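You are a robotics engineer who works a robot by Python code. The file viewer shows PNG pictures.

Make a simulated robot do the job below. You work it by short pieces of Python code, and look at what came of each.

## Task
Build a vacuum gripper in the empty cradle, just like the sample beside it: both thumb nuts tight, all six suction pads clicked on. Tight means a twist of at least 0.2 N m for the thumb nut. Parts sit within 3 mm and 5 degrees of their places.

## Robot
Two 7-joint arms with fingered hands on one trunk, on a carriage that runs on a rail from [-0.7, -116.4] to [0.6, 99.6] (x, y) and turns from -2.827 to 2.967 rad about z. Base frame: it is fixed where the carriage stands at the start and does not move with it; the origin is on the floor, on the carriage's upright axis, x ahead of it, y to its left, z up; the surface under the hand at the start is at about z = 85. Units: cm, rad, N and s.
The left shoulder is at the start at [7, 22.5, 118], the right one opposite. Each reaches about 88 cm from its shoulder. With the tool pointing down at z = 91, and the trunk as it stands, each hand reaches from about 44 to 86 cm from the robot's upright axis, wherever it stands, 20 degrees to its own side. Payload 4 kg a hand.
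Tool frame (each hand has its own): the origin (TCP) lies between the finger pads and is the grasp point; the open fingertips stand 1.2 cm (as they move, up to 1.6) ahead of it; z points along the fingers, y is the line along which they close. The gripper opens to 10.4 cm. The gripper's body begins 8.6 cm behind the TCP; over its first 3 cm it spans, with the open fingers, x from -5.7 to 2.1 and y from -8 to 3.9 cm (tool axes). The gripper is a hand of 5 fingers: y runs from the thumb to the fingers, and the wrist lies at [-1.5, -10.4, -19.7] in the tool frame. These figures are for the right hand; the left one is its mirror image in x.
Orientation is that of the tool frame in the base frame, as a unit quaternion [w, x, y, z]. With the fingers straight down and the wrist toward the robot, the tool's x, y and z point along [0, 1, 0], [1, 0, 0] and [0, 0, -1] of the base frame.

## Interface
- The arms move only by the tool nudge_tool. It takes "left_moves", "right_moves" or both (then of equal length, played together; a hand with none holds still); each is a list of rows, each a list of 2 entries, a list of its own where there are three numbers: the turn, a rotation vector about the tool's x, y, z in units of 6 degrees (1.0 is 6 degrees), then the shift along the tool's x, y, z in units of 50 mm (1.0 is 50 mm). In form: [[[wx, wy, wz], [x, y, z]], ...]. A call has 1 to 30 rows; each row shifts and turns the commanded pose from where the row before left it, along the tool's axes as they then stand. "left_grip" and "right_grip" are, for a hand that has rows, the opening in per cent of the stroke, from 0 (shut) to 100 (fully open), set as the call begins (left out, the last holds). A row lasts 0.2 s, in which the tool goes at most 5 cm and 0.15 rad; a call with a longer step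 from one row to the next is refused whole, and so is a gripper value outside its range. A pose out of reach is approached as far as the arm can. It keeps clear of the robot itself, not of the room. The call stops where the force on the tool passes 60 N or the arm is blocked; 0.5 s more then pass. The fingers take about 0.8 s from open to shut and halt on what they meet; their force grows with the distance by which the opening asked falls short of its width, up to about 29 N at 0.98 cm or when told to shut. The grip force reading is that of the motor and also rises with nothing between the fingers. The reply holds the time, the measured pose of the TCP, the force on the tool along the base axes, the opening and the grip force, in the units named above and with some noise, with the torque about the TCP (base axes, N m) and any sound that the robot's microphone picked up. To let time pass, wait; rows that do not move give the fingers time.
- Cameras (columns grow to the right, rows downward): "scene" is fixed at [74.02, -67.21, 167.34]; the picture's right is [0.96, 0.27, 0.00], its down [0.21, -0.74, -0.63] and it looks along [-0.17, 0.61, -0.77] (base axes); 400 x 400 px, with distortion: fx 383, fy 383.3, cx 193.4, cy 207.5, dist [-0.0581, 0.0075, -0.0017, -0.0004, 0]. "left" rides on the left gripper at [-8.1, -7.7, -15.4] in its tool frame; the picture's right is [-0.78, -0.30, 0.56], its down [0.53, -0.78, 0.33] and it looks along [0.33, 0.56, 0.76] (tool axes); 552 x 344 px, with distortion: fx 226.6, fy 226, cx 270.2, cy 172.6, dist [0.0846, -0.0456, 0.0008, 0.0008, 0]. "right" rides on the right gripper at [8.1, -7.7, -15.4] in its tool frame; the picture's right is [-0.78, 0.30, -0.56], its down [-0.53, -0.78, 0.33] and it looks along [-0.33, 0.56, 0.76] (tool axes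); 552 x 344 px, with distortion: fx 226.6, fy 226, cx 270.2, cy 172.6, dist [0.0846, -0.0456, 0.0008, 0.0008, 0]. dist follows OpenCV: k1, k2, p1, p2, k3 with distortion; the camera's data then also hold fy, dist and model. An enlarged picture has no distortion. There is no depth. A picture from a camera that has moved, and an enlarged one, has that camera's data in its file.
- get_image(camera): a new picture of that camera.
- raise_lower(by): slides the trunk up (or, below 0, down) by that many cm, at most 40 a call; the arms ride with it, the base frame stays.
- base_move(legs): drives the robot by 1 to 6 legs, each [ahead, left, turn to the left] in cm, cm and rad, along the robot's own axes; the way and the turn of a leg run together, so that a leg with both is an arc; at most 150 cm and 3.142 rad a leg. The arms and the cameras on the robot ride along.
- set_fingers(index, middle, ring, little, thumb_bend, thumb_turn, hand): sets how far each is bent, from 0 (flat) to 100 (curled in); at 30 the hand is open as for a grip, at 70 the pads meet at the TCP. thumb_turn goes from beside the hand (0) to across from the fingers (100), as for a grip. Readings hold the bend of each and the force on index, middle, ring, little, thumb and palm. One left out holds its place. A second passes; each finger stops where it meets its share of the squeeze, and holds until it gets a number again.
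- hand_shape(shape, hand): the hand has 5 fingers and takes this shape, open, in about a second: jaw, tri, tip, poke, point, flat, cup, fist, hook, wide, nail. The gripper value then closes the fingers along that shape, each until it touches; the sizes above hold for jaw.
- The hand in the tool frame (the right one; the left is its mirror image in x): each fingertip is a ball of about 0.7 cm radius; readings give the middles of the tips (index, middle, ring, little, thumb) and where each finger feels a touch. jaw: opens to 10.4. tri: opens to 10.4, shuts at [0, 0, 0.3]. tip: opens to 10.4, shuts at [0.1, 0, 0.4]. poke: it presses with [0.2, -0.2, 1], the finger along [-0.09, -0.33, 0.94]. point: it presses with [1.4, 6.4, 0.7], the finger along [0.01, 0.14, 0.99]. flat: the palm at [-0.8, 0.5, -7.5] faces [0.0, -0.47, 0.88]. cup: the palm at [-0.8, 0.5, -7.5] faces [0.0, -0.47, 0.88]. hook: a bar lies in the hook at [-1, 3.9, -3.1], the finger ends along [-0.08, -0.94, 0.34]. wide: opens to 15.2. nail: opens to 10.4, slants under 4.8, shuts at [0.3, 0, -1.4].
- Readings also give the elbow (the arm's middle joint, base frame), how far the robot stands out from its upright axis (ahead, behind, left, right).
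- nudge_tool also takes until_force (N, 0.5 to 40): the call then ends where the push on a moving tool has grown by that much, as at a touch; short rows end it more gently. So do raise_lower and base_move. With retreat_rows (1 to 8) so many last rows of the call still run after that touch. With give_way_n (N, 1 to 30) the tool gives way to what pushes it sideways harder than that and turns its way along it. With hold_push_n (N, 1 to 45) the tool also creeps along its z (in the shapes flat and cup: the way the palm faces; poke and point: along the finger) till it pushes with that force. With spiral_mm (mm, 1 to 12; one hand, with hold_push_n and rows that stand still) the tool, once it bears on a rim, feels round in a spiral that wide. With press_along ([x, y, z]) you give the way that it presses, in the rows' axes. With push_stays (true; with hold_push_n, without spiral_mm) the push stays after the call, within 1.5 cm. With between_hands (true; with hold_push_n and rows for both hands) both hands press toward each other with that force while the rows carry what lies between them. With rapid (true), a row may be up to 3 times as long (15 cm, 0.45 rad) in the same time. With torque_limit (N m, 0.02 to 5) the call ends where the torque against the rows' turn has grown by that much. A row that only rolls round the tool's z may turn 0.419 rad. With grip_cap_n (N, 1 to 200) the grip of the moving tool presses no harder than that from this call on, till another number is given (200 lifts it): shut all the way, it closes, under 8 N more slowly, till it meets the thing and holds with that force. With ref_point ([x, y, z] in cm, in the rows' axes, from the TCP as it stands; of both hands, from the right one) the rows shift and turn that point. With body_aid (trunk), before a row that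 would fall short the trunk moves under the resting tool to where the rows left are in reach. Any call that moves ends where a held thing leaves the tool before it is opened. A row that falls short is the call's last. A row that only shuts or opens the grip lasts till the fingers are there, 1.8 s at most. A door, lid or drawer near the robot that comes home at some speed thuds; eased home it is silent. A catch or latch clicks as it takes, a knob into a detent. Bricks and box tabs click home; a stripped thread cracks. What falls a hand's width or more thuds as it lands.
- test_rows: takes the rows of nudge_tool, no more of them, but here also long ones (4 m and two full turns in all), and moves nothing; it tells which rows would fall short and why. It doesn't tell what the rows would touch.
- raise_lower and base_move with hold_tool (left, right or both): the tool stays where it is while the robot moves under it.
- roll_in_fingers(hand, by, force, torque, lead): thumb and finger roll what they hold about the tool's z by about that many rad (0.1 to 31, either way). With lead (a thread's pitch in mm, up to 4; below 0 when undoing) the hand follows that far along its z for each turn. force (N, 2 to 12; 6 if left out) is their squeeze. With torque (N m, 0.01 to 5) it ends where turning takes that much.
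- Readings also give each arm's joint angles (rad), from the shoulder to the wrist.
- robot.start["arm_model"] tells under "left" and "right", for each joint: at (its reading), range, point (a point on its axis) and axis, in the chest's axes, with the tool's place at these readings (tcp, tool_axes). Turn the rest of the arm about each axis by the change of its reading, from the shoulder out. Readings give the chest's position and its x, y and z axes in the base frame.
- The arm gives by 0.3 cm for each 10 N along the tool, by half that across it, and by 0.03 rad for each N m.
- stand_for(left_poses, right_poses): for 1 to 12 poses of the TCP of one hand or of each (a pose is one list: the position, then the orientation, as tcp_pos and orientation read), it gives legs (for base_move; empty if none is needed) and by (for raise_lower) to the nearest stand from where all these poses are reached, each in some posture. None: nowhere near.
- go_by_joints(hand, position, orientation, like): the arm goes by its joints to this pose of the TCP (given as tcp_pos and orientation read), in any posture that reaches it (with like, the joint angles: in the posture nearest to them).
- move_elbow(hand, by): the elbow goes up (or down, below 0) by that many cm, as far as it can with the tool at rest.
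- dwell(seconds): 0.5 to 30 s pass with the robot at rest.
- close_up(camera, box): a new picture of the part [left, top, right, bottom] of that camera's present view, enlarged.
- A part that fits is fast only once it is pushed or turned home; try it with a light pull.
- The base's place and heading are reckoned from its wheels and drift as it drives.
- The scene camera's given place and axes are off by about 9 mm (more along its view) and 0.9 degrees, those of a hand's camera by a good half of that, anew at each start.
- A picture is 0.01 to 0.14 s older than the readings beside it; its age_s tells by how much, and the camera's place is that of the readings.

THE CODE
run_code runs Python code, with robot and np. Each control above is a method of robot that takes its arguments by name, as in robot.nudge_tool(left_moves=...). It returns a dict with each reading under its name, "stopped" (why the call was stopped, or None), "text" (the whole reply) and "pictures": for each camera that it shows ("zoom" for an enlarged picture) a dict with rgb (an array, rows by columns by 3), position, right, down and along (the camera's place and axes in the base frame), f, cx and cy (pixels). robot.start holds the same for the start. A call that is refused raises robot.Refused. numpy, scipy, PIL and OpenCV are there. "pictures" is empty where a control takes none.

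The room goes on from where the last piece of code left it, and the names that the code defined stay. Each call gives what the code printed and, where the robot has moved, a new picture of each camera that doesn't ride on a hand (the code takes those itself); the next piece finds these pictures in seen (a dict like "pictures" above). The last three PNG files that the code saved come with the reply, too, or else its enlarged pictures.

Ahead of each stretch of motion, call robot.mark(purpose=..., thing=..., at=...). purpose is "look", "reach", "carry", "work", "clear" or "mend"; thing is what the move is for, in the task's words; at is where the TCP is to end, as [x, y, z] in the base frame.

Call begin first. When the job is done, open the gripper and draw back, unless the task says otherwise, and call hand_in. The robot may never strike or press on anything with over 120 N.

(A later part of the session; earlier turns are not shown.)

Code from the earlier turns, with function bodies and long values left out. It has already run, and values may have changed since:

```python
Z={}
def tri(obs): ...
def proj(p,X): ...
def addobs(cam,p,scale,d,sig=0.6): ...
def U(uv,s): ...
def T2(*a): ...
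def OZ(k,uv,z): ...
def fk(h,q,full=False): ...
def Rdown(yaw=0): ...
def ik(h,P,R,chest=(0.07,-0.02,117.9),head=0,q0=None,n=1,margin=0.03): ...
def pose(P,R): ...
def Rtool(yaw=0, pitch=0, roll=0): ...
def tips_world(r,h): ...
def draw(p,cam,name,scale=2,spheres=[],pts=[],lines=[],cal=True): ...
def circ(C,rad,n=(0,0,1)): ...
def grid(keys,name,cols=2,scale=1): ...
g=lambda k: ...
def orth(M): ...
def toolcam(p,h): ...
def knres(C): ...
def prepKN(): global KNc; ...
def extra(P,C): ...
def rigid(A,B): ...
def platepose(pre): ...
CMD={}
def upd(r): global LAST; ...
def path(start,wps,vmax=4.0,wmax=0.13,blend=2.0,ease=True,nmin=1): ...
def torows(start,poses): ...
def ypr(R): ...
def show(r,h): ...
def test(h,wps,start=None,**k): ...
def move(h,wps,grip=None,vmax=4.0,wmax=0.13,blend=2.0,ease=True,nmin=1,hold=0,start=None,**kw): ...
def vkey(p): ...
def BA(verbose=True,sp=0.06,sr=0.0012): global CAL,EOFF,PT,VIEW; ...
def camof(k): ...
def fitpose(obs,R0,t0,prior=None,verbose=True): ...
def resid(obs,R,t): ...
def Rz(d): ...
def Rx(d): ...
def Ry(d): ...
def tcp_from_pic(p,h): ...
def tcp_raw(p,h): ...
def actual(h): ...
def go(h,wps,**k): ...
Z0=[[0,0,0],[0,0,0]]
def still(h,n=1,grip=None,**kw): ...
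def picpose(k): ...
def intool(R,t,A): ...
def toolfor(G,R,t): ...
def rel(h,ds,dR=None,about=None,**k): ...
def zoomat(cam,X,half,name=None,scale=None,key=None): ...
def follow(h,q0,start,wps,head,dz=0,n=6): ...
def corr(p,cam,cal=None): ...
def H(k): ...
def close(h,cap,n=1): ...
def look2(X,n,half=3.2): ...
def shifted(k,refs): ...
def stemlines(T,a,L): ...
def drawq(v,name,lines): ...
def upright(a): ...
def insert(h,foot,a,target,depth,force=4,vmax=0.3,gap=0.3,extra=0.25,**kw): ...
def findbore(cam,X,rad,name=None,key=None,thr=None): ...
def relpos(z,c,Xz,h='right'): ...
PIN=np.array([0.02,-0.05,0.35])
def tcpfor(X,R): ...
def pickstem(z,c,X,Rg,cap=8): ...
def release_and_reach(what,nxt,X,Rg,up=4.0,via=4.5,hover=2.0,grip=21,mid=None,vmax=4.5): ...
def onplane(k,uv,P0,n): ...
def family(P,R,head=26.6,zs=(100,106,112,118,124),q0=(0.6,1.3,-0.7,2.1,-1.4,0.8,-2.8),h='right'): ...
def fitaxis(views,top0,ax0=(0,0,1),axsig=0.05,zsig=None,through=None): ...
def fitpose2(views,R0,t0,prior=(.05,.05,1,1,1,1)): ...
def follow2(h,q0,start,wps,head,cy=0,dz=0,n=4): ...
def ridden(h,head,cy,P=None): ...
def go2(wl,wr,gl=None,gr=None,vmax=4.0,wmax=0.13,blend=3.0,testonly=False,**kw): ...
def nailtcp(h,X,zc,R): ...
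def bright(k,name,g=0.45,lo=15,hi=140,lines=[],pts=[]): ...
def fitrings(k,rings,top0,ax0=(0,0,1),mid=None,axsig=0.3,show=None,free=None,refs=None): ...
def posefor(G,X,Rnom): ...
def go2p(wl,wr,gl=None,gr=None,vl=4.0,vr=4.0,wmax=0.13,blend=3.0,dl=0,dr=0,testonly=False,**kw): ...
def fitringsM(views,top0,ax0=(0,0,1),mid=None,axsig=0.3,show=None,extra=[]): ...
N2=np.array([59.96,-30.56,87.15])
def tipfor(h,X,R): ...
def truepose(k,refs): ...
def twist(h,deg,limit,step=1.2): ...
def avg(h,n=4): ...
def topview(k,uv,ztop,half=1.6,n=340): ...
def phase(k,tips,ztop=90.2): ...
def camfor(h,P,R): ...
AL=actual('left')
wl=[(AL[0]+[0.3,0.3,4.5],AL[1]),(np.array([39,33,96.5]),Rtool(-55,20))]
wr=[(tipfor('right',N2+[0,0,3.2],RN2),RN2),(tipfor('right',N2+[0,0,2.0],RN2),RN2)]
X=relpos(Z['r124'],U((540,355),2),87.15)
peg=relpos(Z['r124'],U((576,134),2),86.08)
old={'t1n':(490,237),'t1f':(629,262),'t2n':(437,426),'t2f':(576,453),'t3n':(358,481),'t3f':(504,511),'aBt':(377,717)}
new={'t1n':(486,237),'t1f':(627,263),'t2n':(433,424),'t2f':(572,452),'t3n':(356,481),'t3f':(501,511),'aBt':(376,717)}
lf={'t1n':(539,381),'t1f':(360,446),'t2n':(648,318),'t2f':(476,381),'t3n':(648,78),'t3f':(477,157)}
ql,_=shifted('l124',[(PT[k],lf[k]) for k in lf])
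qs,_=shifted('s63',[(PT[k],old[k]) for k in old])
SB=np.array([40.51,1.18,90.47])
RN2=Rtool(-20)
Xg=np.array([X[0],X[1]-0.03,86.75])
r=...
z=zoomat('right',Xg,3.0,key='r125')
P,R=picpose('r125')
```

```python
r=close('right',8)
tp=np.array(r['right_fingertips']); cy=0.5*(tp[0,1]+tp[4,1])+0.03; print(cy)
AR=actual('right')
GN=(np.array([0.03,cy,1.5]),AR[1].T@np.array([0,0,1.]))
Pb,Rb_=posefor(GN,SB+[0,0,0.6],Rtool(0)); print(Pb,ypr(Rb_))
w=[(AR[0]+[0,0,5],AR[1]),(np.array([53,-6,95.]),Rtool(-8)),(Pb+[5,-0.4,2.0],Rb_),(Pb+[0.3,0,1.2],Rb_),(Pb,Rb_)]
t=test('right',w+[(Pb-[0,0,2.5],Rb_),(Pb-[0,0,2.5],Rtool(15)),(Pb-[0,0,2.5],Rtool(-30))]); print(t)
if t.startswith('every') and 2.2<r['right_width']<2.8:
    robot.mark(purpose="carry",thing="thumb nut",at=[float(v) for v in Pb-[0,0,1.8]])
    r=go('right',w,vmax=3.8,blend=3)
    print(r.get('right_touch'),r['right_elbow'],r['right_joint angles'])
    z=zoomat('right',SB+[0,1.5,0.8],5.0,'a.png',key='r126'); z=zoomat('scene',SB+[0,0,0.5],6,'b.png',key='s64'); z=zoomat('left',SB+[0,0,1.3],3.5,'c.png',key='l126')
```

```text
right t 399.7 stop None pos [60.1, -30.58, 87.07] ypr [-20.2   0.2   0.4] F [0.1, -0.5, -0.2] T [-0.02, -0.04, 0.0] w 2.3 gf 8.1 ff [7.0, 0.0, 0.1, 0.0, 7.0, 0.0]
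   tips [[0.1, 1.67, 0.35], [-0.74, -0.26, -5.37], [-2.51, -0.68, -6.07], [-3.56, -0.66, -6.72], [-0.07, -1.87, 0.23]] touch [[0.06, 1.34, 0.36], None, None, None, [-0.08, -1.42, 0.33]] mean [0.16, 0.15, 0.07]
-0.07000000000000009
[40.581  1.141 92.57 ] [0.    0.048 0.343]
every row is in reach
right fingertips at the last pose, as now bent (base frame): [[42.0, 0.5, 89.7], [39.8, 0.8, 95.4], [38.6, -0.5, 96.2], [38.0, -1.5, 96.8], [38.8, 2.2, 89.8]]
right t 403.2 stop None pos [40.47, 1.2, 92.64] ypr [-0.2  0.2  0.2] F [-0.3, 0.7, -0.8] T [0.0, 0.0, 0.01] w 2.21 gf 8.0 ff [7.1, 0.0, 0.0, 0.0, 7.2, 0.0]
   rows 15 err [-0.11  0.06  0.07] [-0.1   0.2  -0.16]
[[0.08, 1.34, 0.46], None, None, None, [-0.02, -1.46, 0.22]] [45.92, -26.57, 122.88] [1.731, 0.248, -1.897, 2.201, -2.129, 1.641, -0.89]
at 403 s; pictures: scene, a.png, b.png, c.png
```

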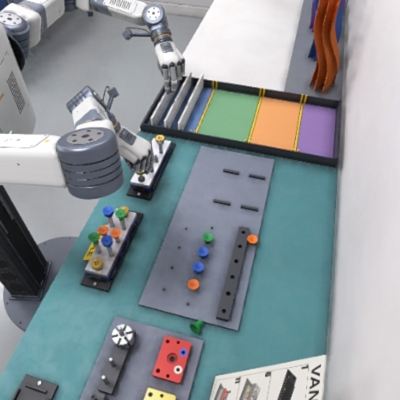

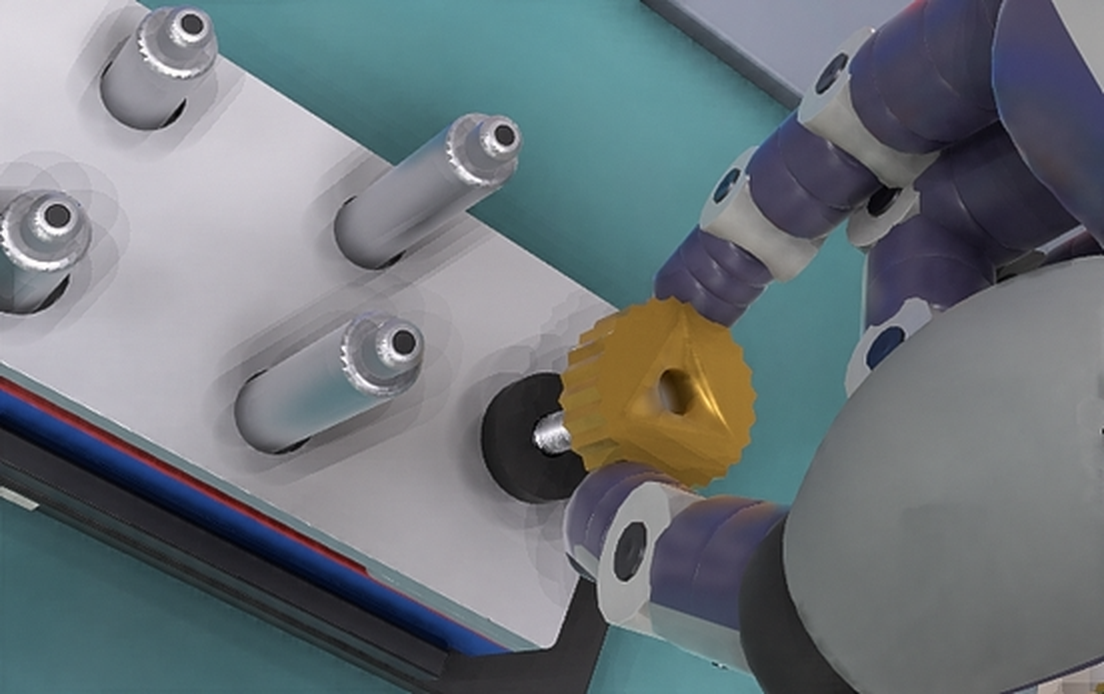

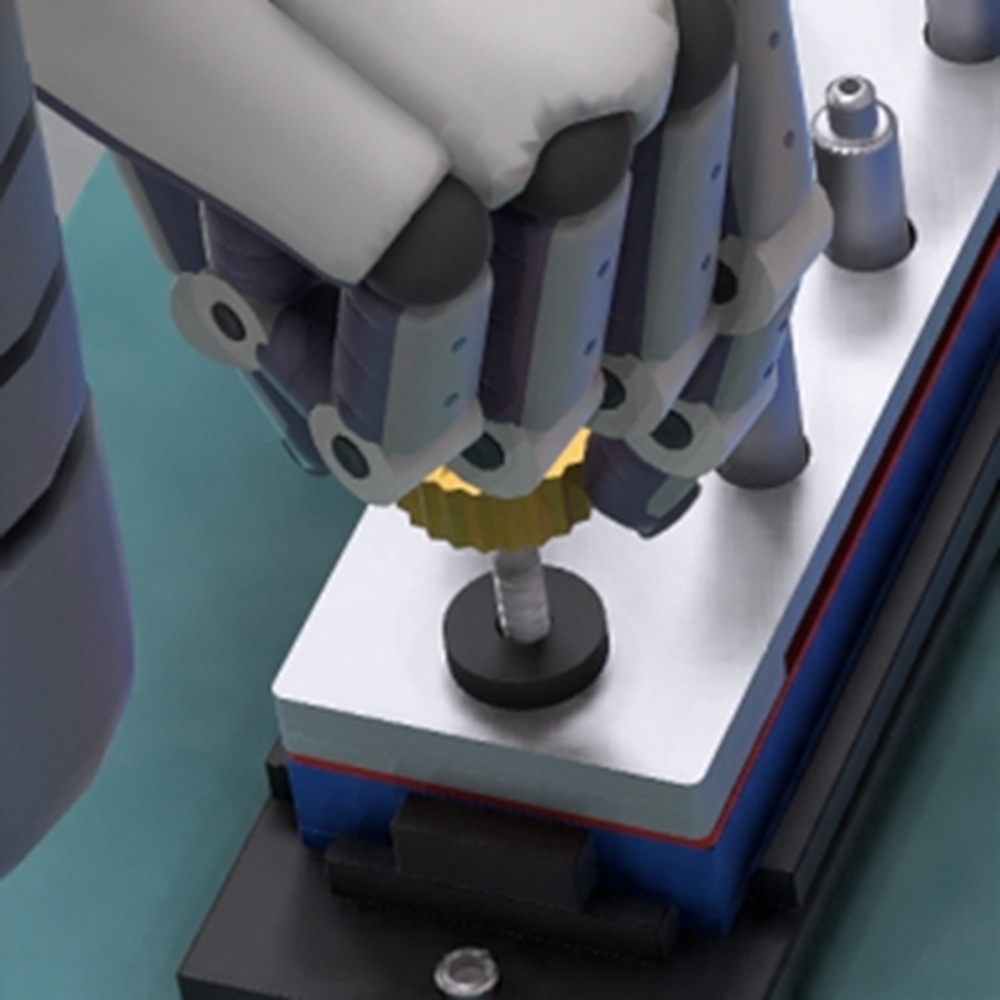

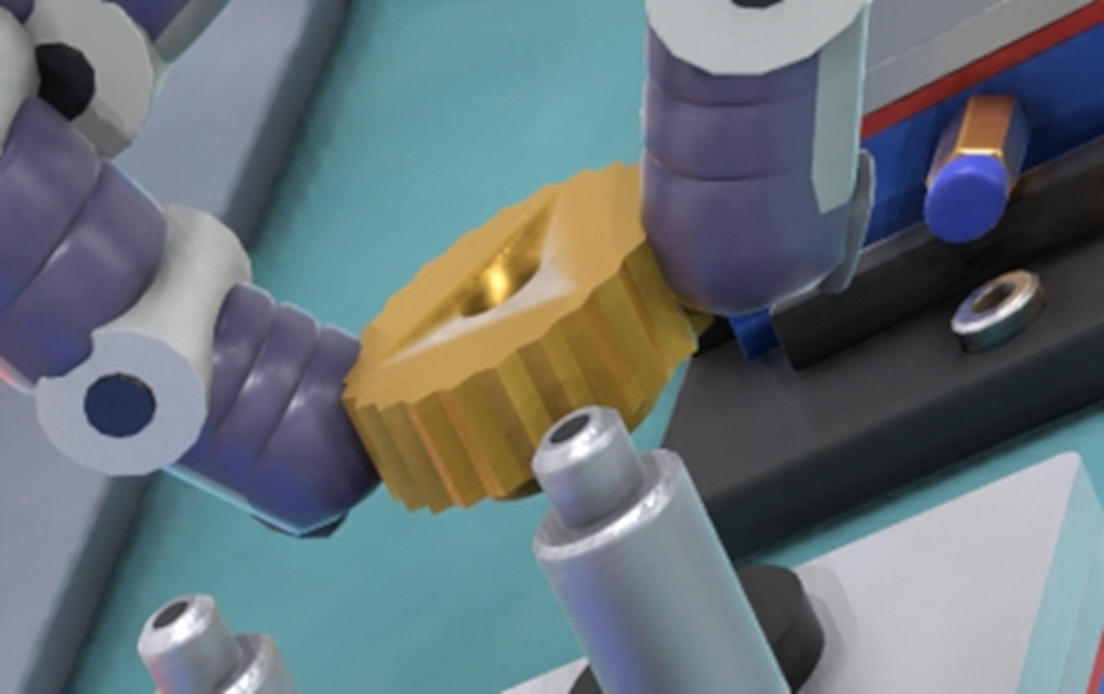

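```python
refr=[(PT['t3f'],(503,134)),(PT['t3n'],(402,342)),(PT['t2n'],(57,215)),(PT['t2f'],(190,22))]
vr=('r126',refr,[(0,0.03,[(676,391)]),(1.35,0,[(751,392),(756,416),(751,440),(742,458),(729,334),(743,350),(752,370),(655,298),(674,298)]),(1.35,0.93,[(561,380),(560,400),(568,353),(581,333)])],1.5)
vl=('l126',[(PT['t3n'],(570,428)),(PT['t3f'],(170,613))],[(1.35,0,[(345,381),(357,405),(381,412),(414,404),(453,390),(493,368),(614,162),(586,170),(548,184),(505,208),(460,238),(418,272)]),(1.35,0.93,[(410,510),(434,515),(466,507),(503,494),(697,350),(715,320)])],4)
vs=('s64',[(PT['t2f'],(850,86))],[(1.35,0.93,[(414,525),(433,541),(460,549),(487,553),(515,551),(544,543),(570,533),(590,516)])],3)
T,a=fitringsM([vr,vl,vs],SB+[0,0,2.0],axsig=0.2,show=True,extra=[circ(SB-[0,0,d],0.3) for d in (0.1,1.4)])
foot=T-1.45*a; print('foot',foot,SB)
```

```text
r126 shift [ 0.021 -0.026  0.149]
   l126 shift [-0.18  -0.057  0.038]
   s64 shift [-0.019  0.019  0.027]
top [40.469  1.196 92.555] axis [-0.001  0.011  1.   ] tilt 0.6 res [-0.4  0.7 -2.4  0.6  0.6  0.2 -1.3  0.8  1.3 -0.6 -0.4 -0.8 -1.   0.   0.4 -0.8 -0.9 -0.1 -0.6 -0.5 -0.9 -0.2 -0.2  0.2  0.1  0.2  0.2  0.9  1.6
  0.9  0.8  1.   0.8 -1.6 -0.4 -0.6 -0.2 -0.2 -0.3  0.5  0.1  0.  -0. ]
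foot [40.47   1.181 91.105] [40.51  1.18 90.47]
at 403 s; pictures: a.png, b.png, c.png
```

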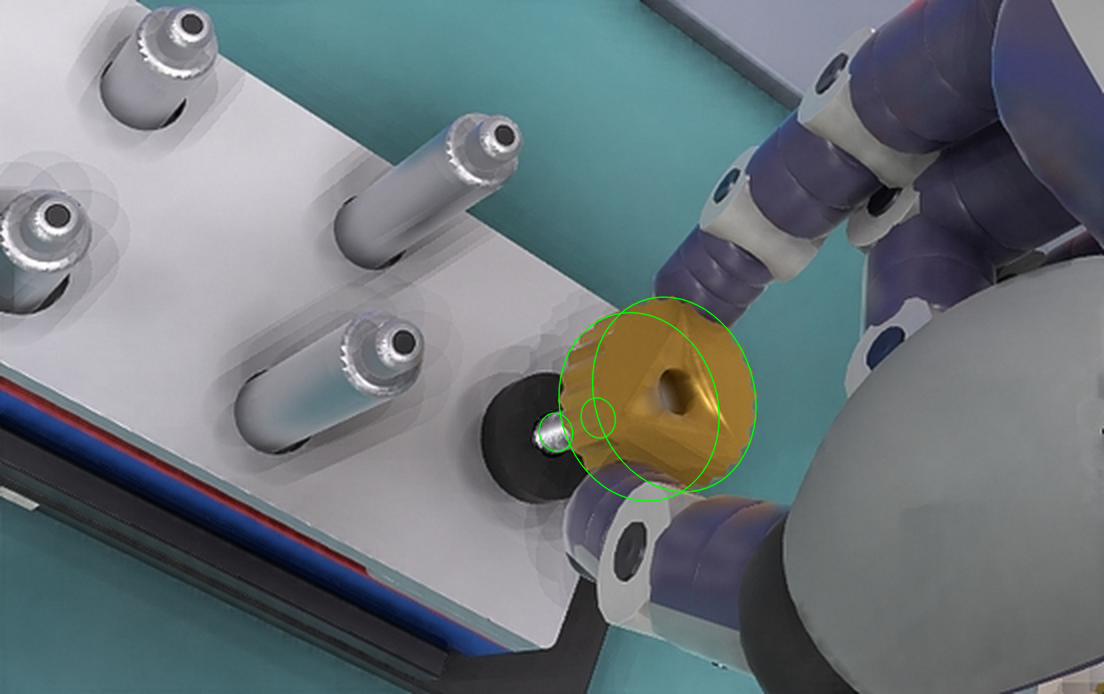

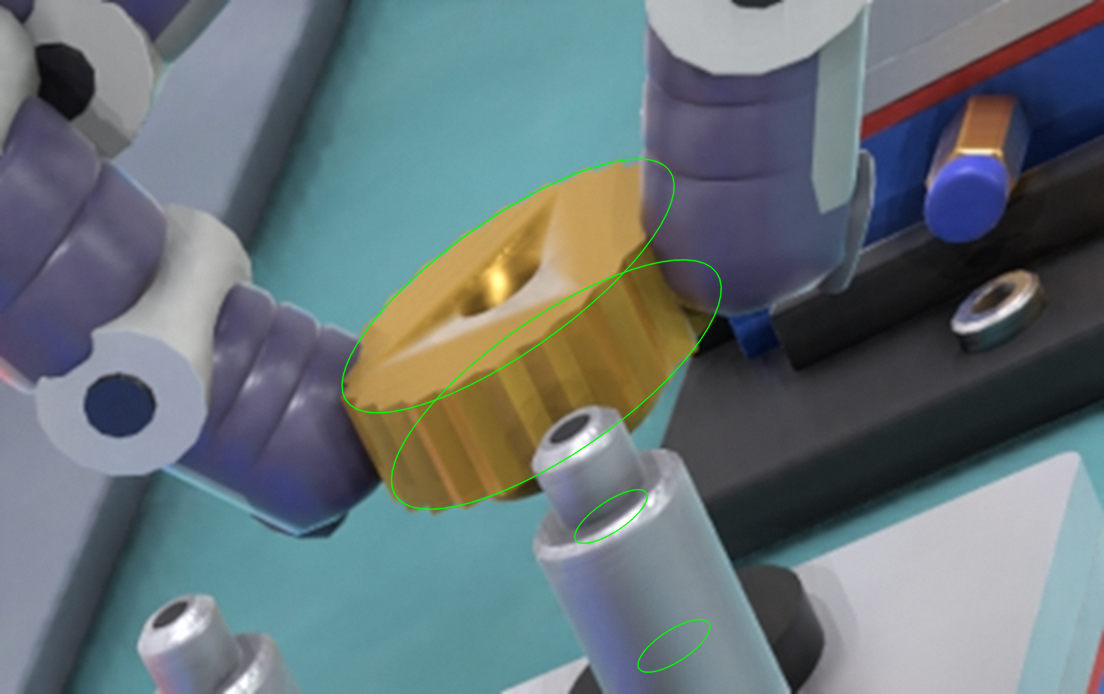

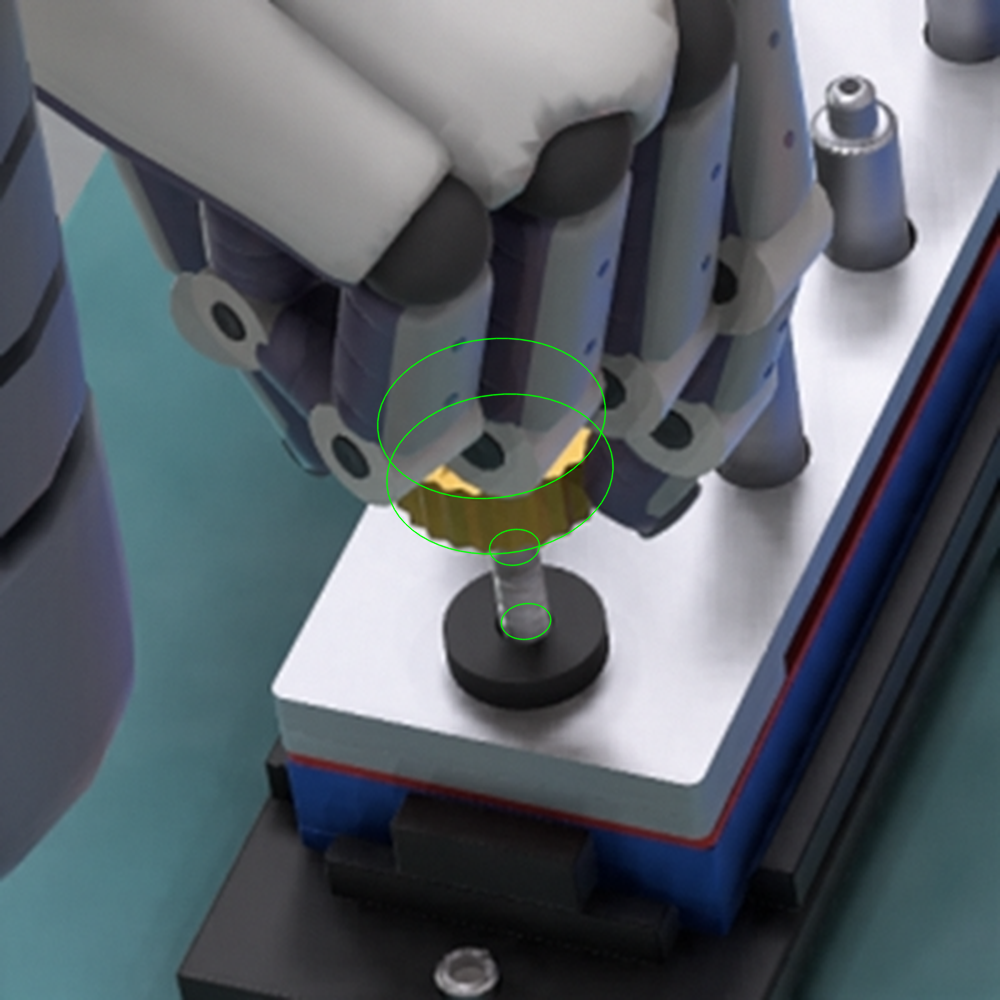

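```python
r=rel('right',[[0.04,-0.01,-0.3],[0.04,-0.02,-2.15]],vmax=0.25,blend=0.1,until_force=3)
print(r.get('right_touch'))
z=zoomat('right',SB+[0,1.5,0.8],5.0,'a.png',key='r127'); z=zoomat('scene',SB+[0,0,0.5],6,'b.png',key='s65')
```

```text
right t 405.9 stop stopped in row 11 (right hand): the force on the tool changed by as much as was asked; the commanded pose now lies on the row's line, as far along as the tool got pos [40.63, 1.17, 90.82] ypr [-0.2  0.3  0.3] F [-0.9, -0.4, -0.4] T [0.03, 0.02, -0.01] w 2.32 gf 8.1 ff [7.0, 0.0, 0.0, 0.0, 7.1, 0.0]
   rows 11 err [0.14 0.02 0.43] [ 0.05  0.1  -0.06]
[[0.09, 1.25, 0.41], None, None, None, [-0.02, -1.39, 0.23]]
at 406 s; pictures: scene, a.png, b.png
```

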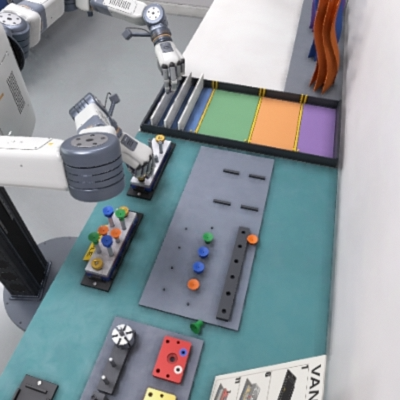

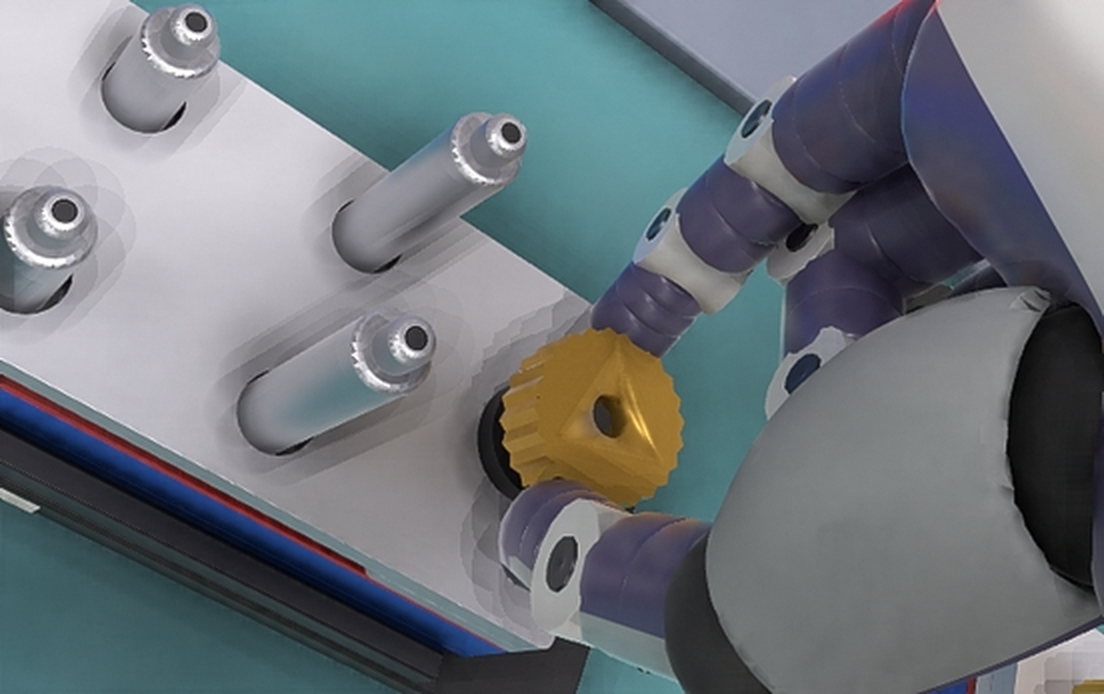

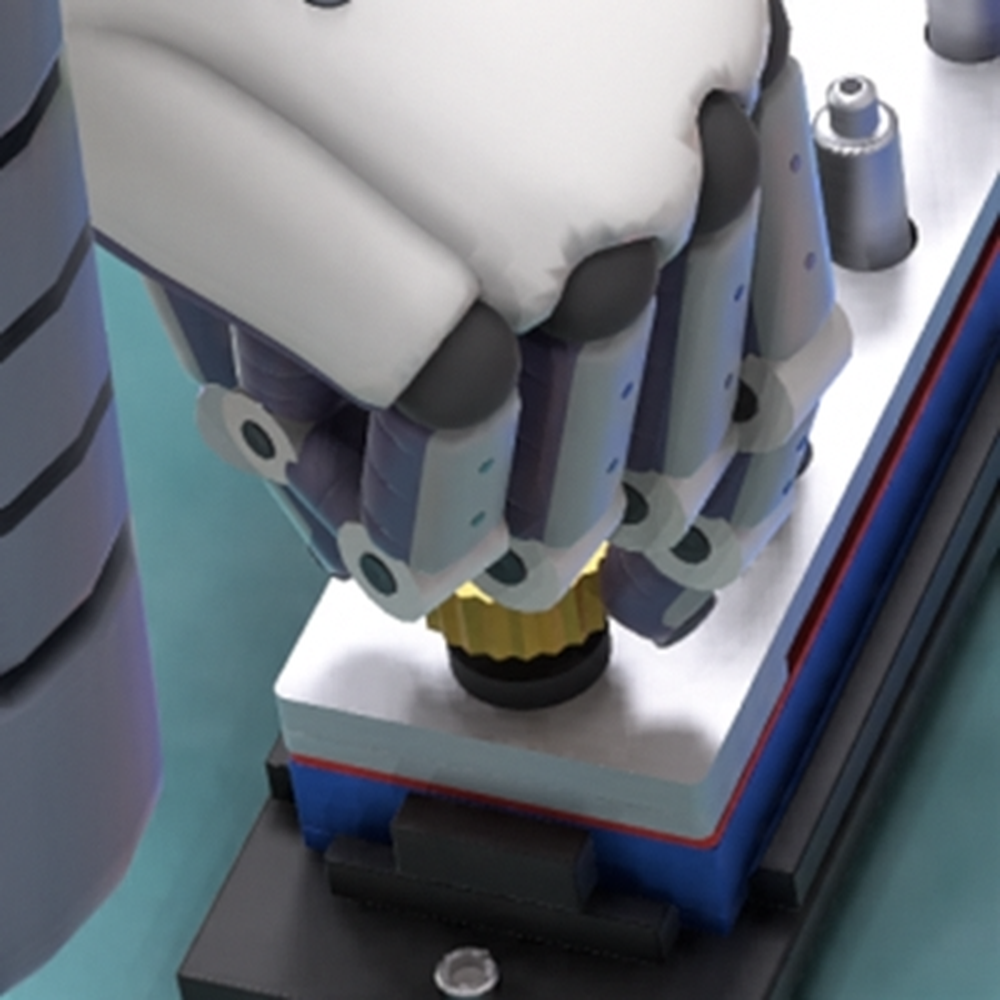

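```python
robot.mark(purpose="work",thing="thumb nut",at=[40.55,1.17,90.3])
r=robot.roll_in_fingers(hand='right',by=16.0,force=8,lead=1.5); upd(r); show(r,'right'); CMD['right']=None
print(r['text'][r['text'].find('chest axes'):])
z=zoomat('right',SB+[0,0,-0.3],2.5,'a.png',key='r128'); z=zoomat('scene',SB+[0,0,0.5],6,'b.png',key='s66')
```

```text
right t 451.6 stop None pos [40.67, 1.33, 90.39] ypr [-0.2  0.3  0.2] F [-0.2, 0.5, -1.1] T [-0.03, 0.03, 0.01] w 2.95 gf 0.0 ff [0.0, 0.0, 0.0, 0.0, 0.0, 0.0]
chest axes: [[0.9699, 0.2436, 0.0], [-0.2436, 0.9699, 0.0], [0.0, 0.0, 1.0]]
fingers rolled: 16.04
strokes: 23
at 452 s; pictures: scene, a.png, b.png
```

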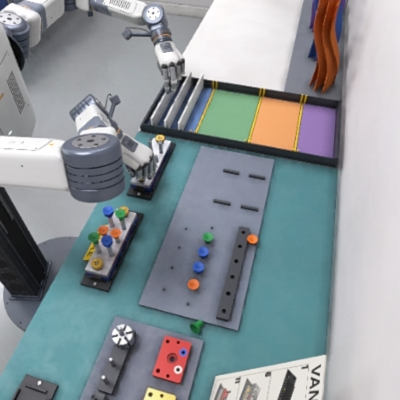

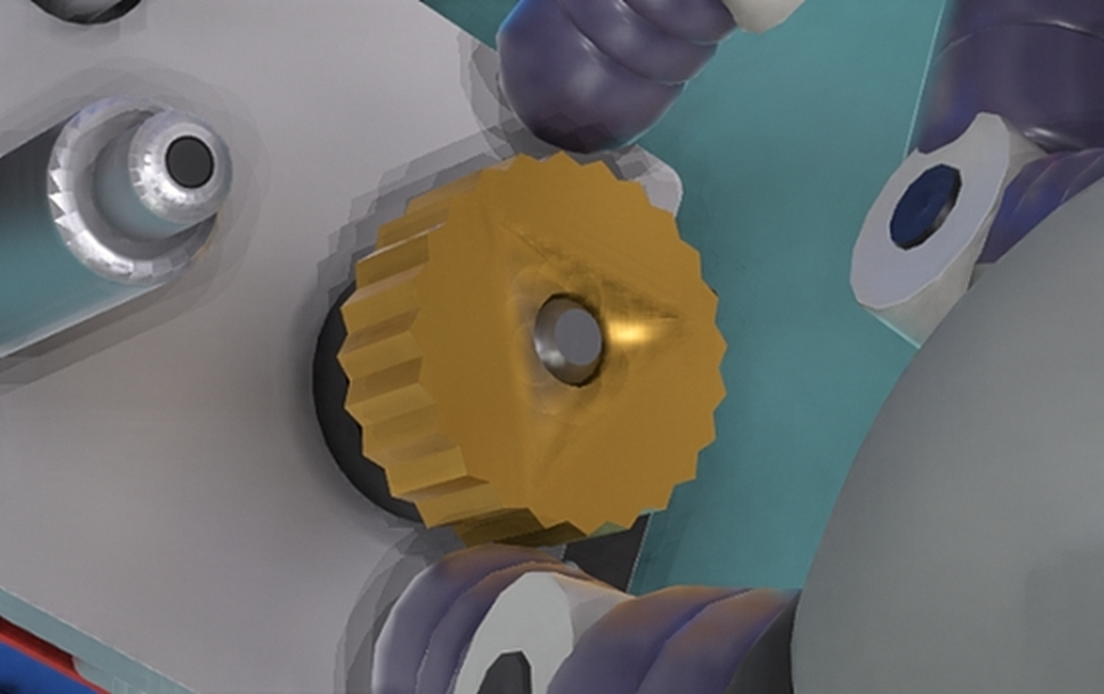

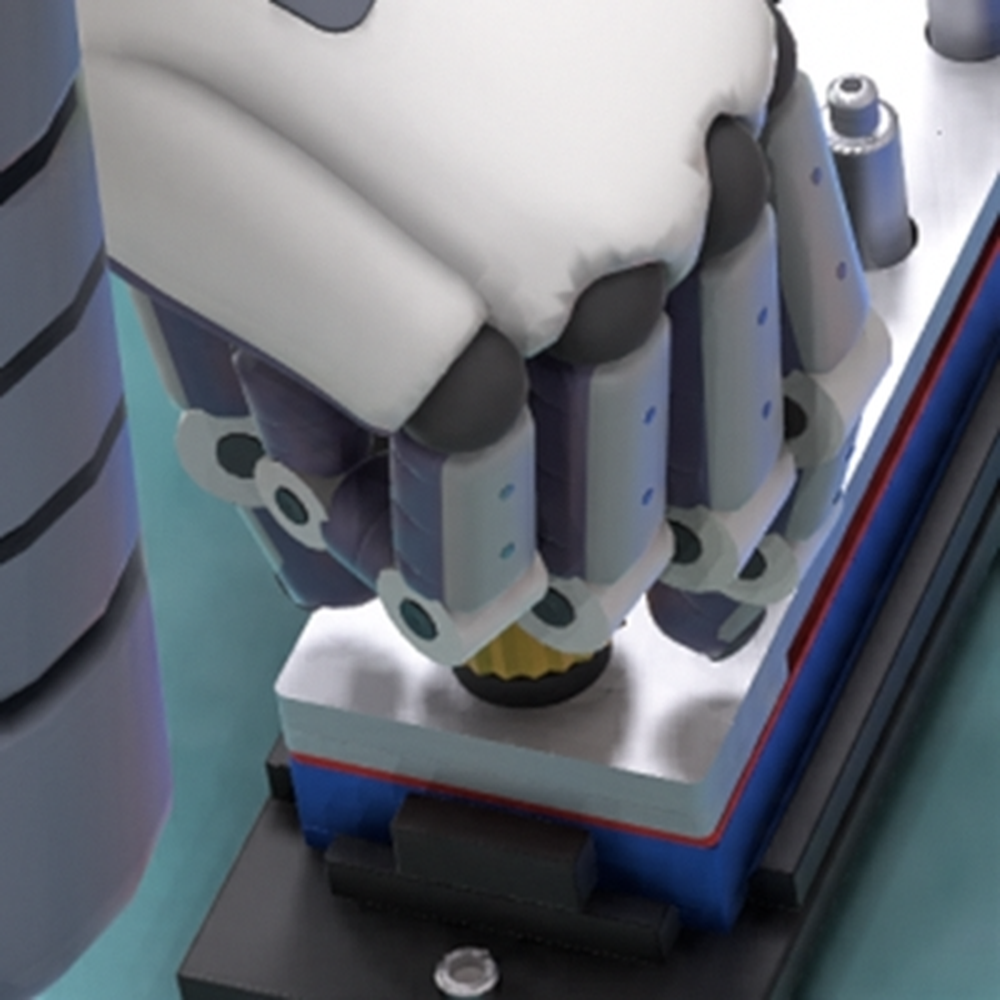

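```python
r=robot.roll_in_fingers(hand='right',by=10.0,force=8,lead=1.3); upd(r); show(r,'right'); CMD['right']=None
print(r['text'][r['text'].find('chest axes'):])
z=zoomat('right',SB+[0,0,-0.3],2.5,'a.png',key='r129'); z=zoomat('scene',SB+[0,0,0.5],6,'b.png',key='s67'); z=zoomat('left',SB+[0,0,0],3.5,'c.png',key='l129')
```

```text
right t 491.8 stop None pos [40.64, 1.27, 90.4] ypr [-0.2  0.3  0.2] F [-0.2, 0.1, -0.5] T [0.01, 0.02, 0.01] w 2.63 gf 0.1 ff [0.0, 0.0, 0.0, 0.0, 0.0, 0.0]
chest axes: [[0.9699, 0.2436, 0.0], [-0.2436, 0.9699, 0.0], [0.0, 0.0, 1.0]]
fingers rolled: 9.966
strokes: 19
at 492 s; pictures: scene, a.png, b.png, c.png
```

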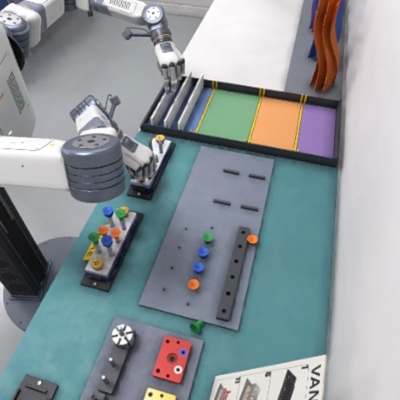

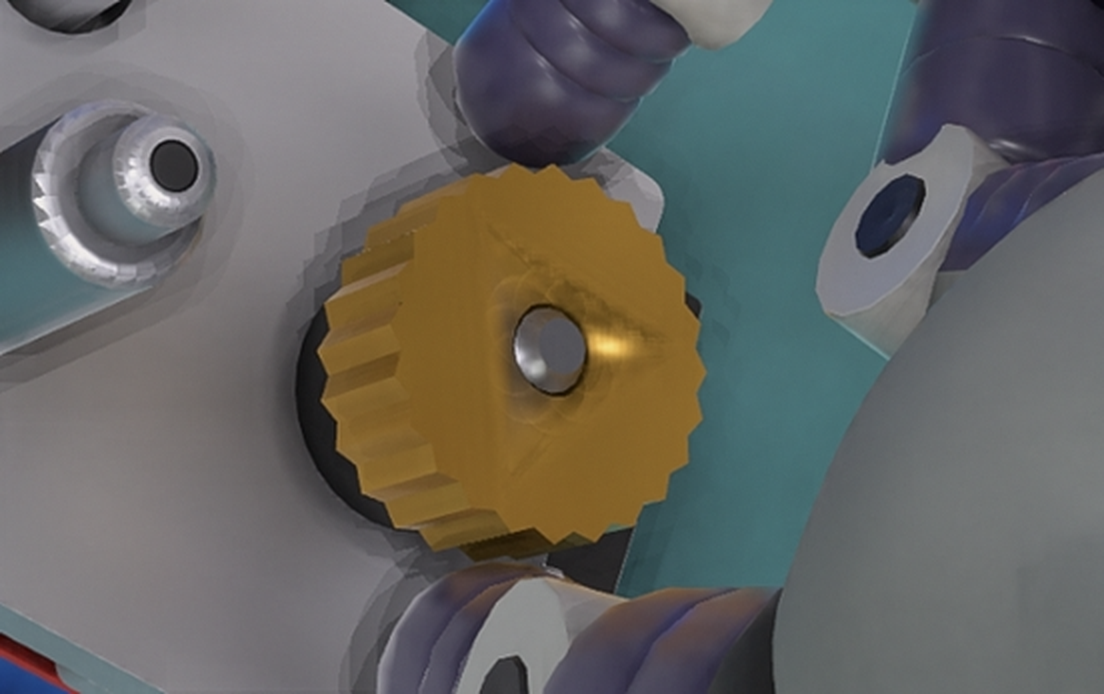

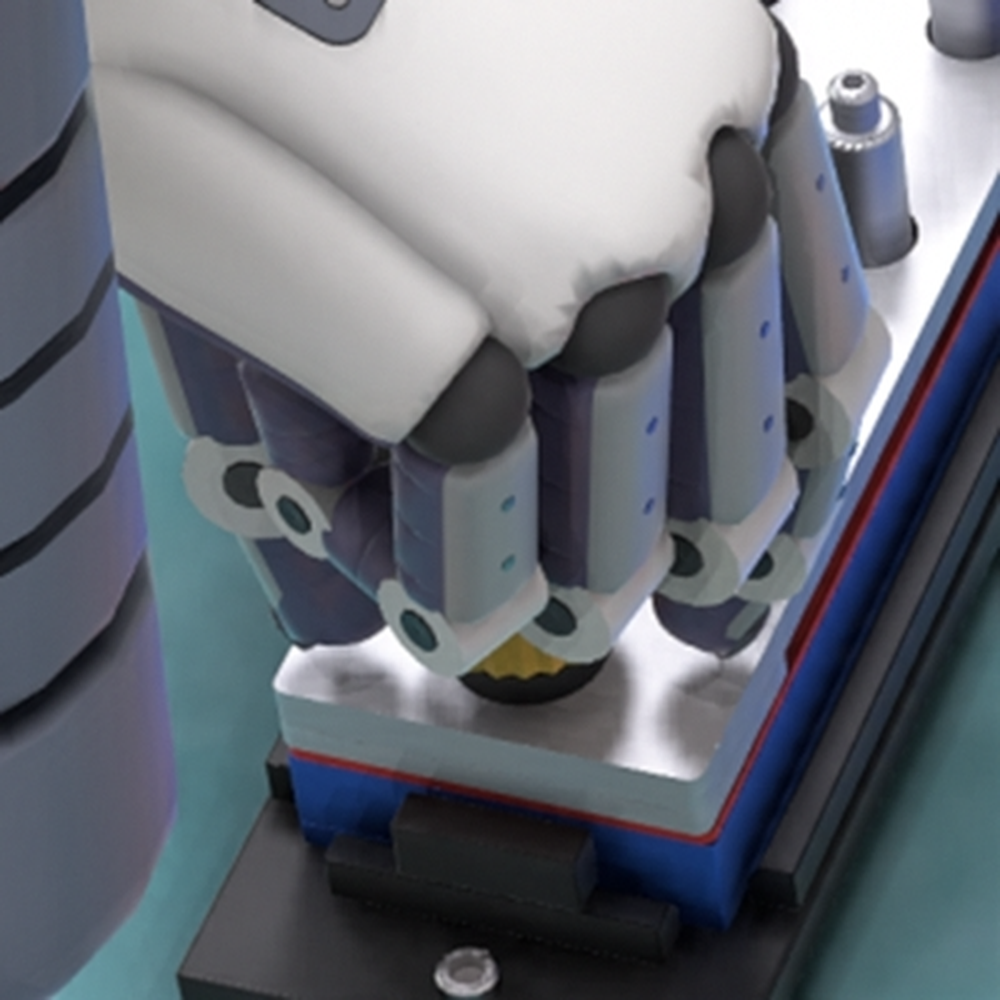

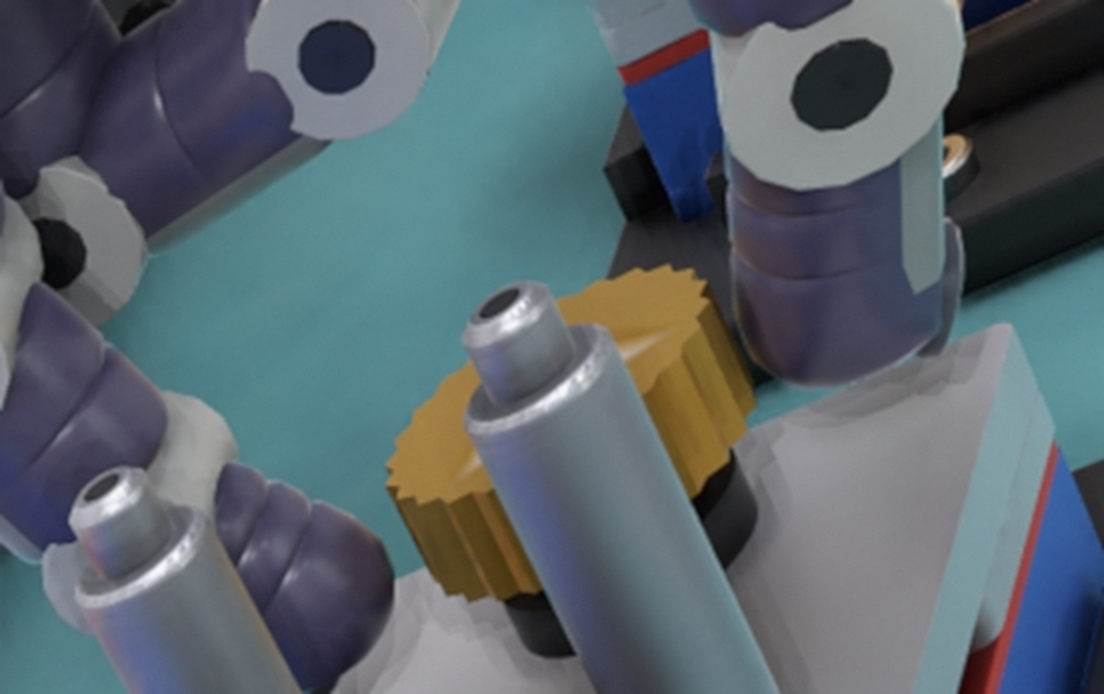

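```python
AR=actual('right'); R14=Rtool(14)
robot.mark(purpose="reach",thing="thumb nut",at=[40.55,1.2,90.15])
r=go('right',[(AR[0]+[-0.03,-0.05,2.1],R14)],vmax=1.5,grip=33)
r=robot.hand_shape(shape='tri',hand='right'); upd(r); show(r,'right'); print(r['right_fingertips'])
z=zoomat('right',SB+[0,1.5,0.3],5.0,'a.png',key='r130')
```

```text
right t 492.7 stop None pos [40.69, 1.07, 92.3] ypr [14.1 -0.2 -0.3] F [0.5, -0.1, 0.1] T [-0.02, -0.03, 0.01] w 3.47 gf 0.1 ff [0.1, 0.0, 0.0, 0.0, 0.0, 0.0]
   rows 2 err [ 0.11 -0.11 -0.01] [-0.21 -0.27  0.06]
right t 493.6 stop None pos [40.68, 1.09, 92.28] ypr [14.  -0.1 -0.2] F [0.6, 0.2, 0.3] T [-0.01, 0.0, 0.02] w 10.13 gf 0.0 ff [0.0, 0.0, 0.1, 0.1, 0.2, 0.1]
[[0.73, 5.82, 0.3], [-0.85, 5.39, 0.4], [-2.51, -0.69, -5.47], [-3.62, -0.75, -6.18], [0.01, -5.92, 0.23]]
at 494 s; pictures: scene, a.png
```

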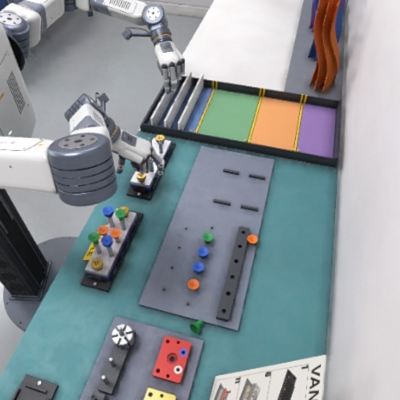

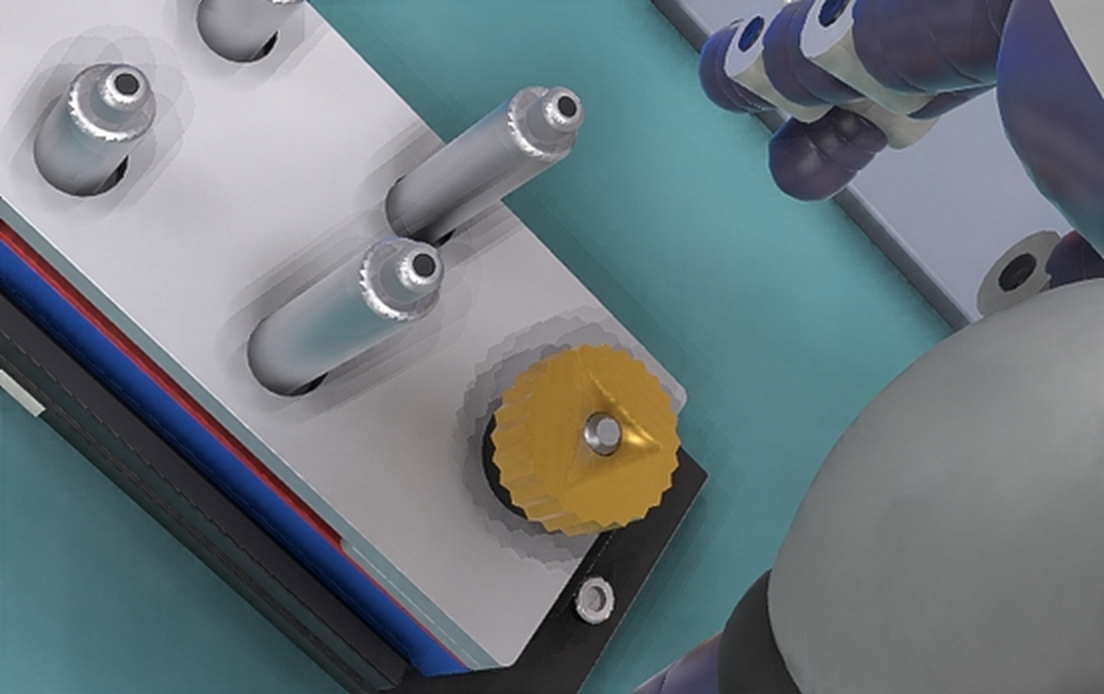

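```python
refr=[(PT['t3f'],(567,106)),(PT['t3n'],(423,264)),(PT['t2n'],(126,83)),(SB,(608,431))]
Pt,Rt=truepose('r130',refr); d=np.array([SB[0],SB[1],89.82])-(Pt+Rt@np.array([0.0,0.0,0.35])); print(Pt,d)
r=rel('right',[[d[0],d[1],-0.6],d],vmax=0.6,blend=0.3,grip=38)
print(r['right_fingertips'],r.get('right_touch'))
z=zoomat('right',SB+[0,0,-0.3],2.8,key='r131'); P,R=picpose('r131')
draw(z,'right','a.png',2,lines=[circ(P+R@np.array([0,0,-0.08]),1.36)])
```

```text
r130 shift [-0.004  0.012  0.112]
[40.527  1.041 92.262] [-0.019  0.14  -2.092]
right t 495.2 stop None pos [40.55, 1.3, 90.16] ypr [14.  -0.1 -0.2] F [0.9, 0.4, 0.4] T [0.0, 0.01, 0.0] w 3.96 gf 0.0 ff [0.1, 0.0, 0.0, 0.0, 0.0, 0.0]
   rows 5 err [-0.01  0.11  0.06] [0.02 0.09 0.02]
[[0.84, 2.73, 0.4], [-0.9, 2.64, 0.41], [-2.47, -0.67, -5.59], [-3.58, -0.82, -6.2], [-0.03, -2.69, 0.27]] None
at 495 s; pictures: scene, a.png
```

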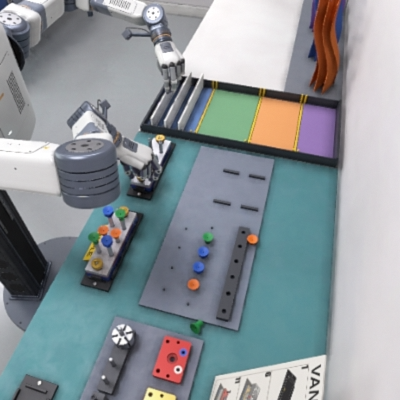

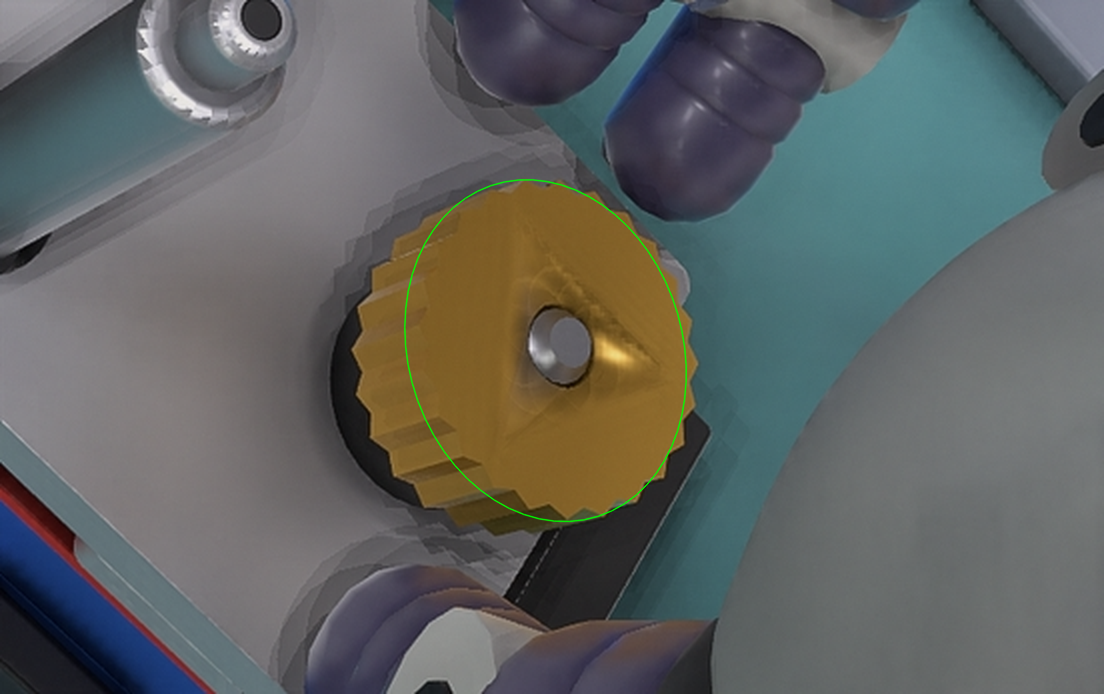

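```python
AR=actual('right')
r=rel('right',[AR[1]@np.array([-0.1,-0.02,0])],vmax=0.5)
robot.mark(purpose="work",thing="thumb nut",at=[40.55,1.2,90.15])
r=close('right',27)
r=robot.dwell(seconds=0.6); upd(r); show(r,'right'); t0=r['right_ft_torque'][2]
r=robot.nudge_tool(right_moves=[[[0,0,2/6],[0,0,0]]]*17,torque_limit=0.27); rt=r
r=robot.nudge_tool(right_moves=[Z0],right_grip=38); upd(r); CMD['right']=None
show(rt,'right'); print(rt.get('right_touch'),rt['right_fingertips'],rt['text'][rt['text'].find('chest axes'):]); show(r,'right')
z=zoomat('right',SB+[0,0,-0.3],2.8,'a.png',key='r132'); z=zoomat('scene',np.array([40.6,9,89]),11,'b.png',key='s68')
```

```text
right t 495.8 stop None pos [40.6, 1.25, 90.18] ypr [14.  -0.1 -0.2] F [0.3, 0.0, 0.4] T [0.01, 0.01, -0.03] w 4.06 gf 0.1 ff [0.0, 0.1, 0.0, 0.1, 0.0, 0.1]
   rows 1 err [0.08 0.07 0.04] [-0.01  0.1   0.05]
right t 497.1 stop None pos [40.65, 1.25, 90.22] ypr [14.  -0.2 -0.1] F [2.6, 0.1, 0.6] T [0.01, -0.03, -0.01] w 2.02 gf 12.6 ff [0.1, 1.9, 0.1, 0.0, 0.3, 0.1]
   tips [[0.86, 1.7, 0.37], [-0.83, 1.44, 0.49], [-2.45, -0.68, -5.54], [-3.58, -0.82, -6.2], [0.01, -2.15, 0.28]] touch [None, [-0.61, 0.93, 0.5], None, None, [0.04, -1.5, 0.29]] mean [0.27, 0.12, 0.49]
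right t 497.7 stop None pos [40.58, 1.25, 90.18] ypr [14.  -0.1 -0.2] F [-0.7, 0.0, -0.3] T [0.03, 0.02, 0.01] w 1.78 gf 19.0 ff [8.5, 6.4, 0.0, 0.0, 15.5, 0.0]
right t 504.0 stop None pos [40.4, 0.82, 90.06] ypr [-19.6  -0.   -0.2] F [-3.3, -10.2, 0.2] T [-0.02, -0.05, 0.01] w 1.48 gf 26.7 ff [16.3, 5.1, 0.1, 0.1, 24.3, 0.0]
[[1.0, 1.28, 0.42], [-0.62, 0.59, 0.18], None, None, [0.13, -1.32, 0.17]] [[1.08, 1.54, 0.41], [-0.94, 0.96, 0.18], [-2.45, -0.52, -6.46], [-3.71, -0.53, -6.98], [-0.01, -1.71, 0.23]] chest axes: [[0.9699, 0.2434, 0.001], [-0.2434, 0.9699, 0.0014], [-0.0007, -0.0016, 1.0]]
right t 506.5 stop None pos [40.41, 0.95, 90.05] ypr [-19.7   0.    0. ] F [-1.6, 0.3, 0.2] T [0.05, -0.01, 0.02] w 3.94 gf 0.1 ff [0.0, 0.0, 0.1, 0.1, 0.1, 0.1]
at 506 s; pictures: scene, a.png, b.png
```

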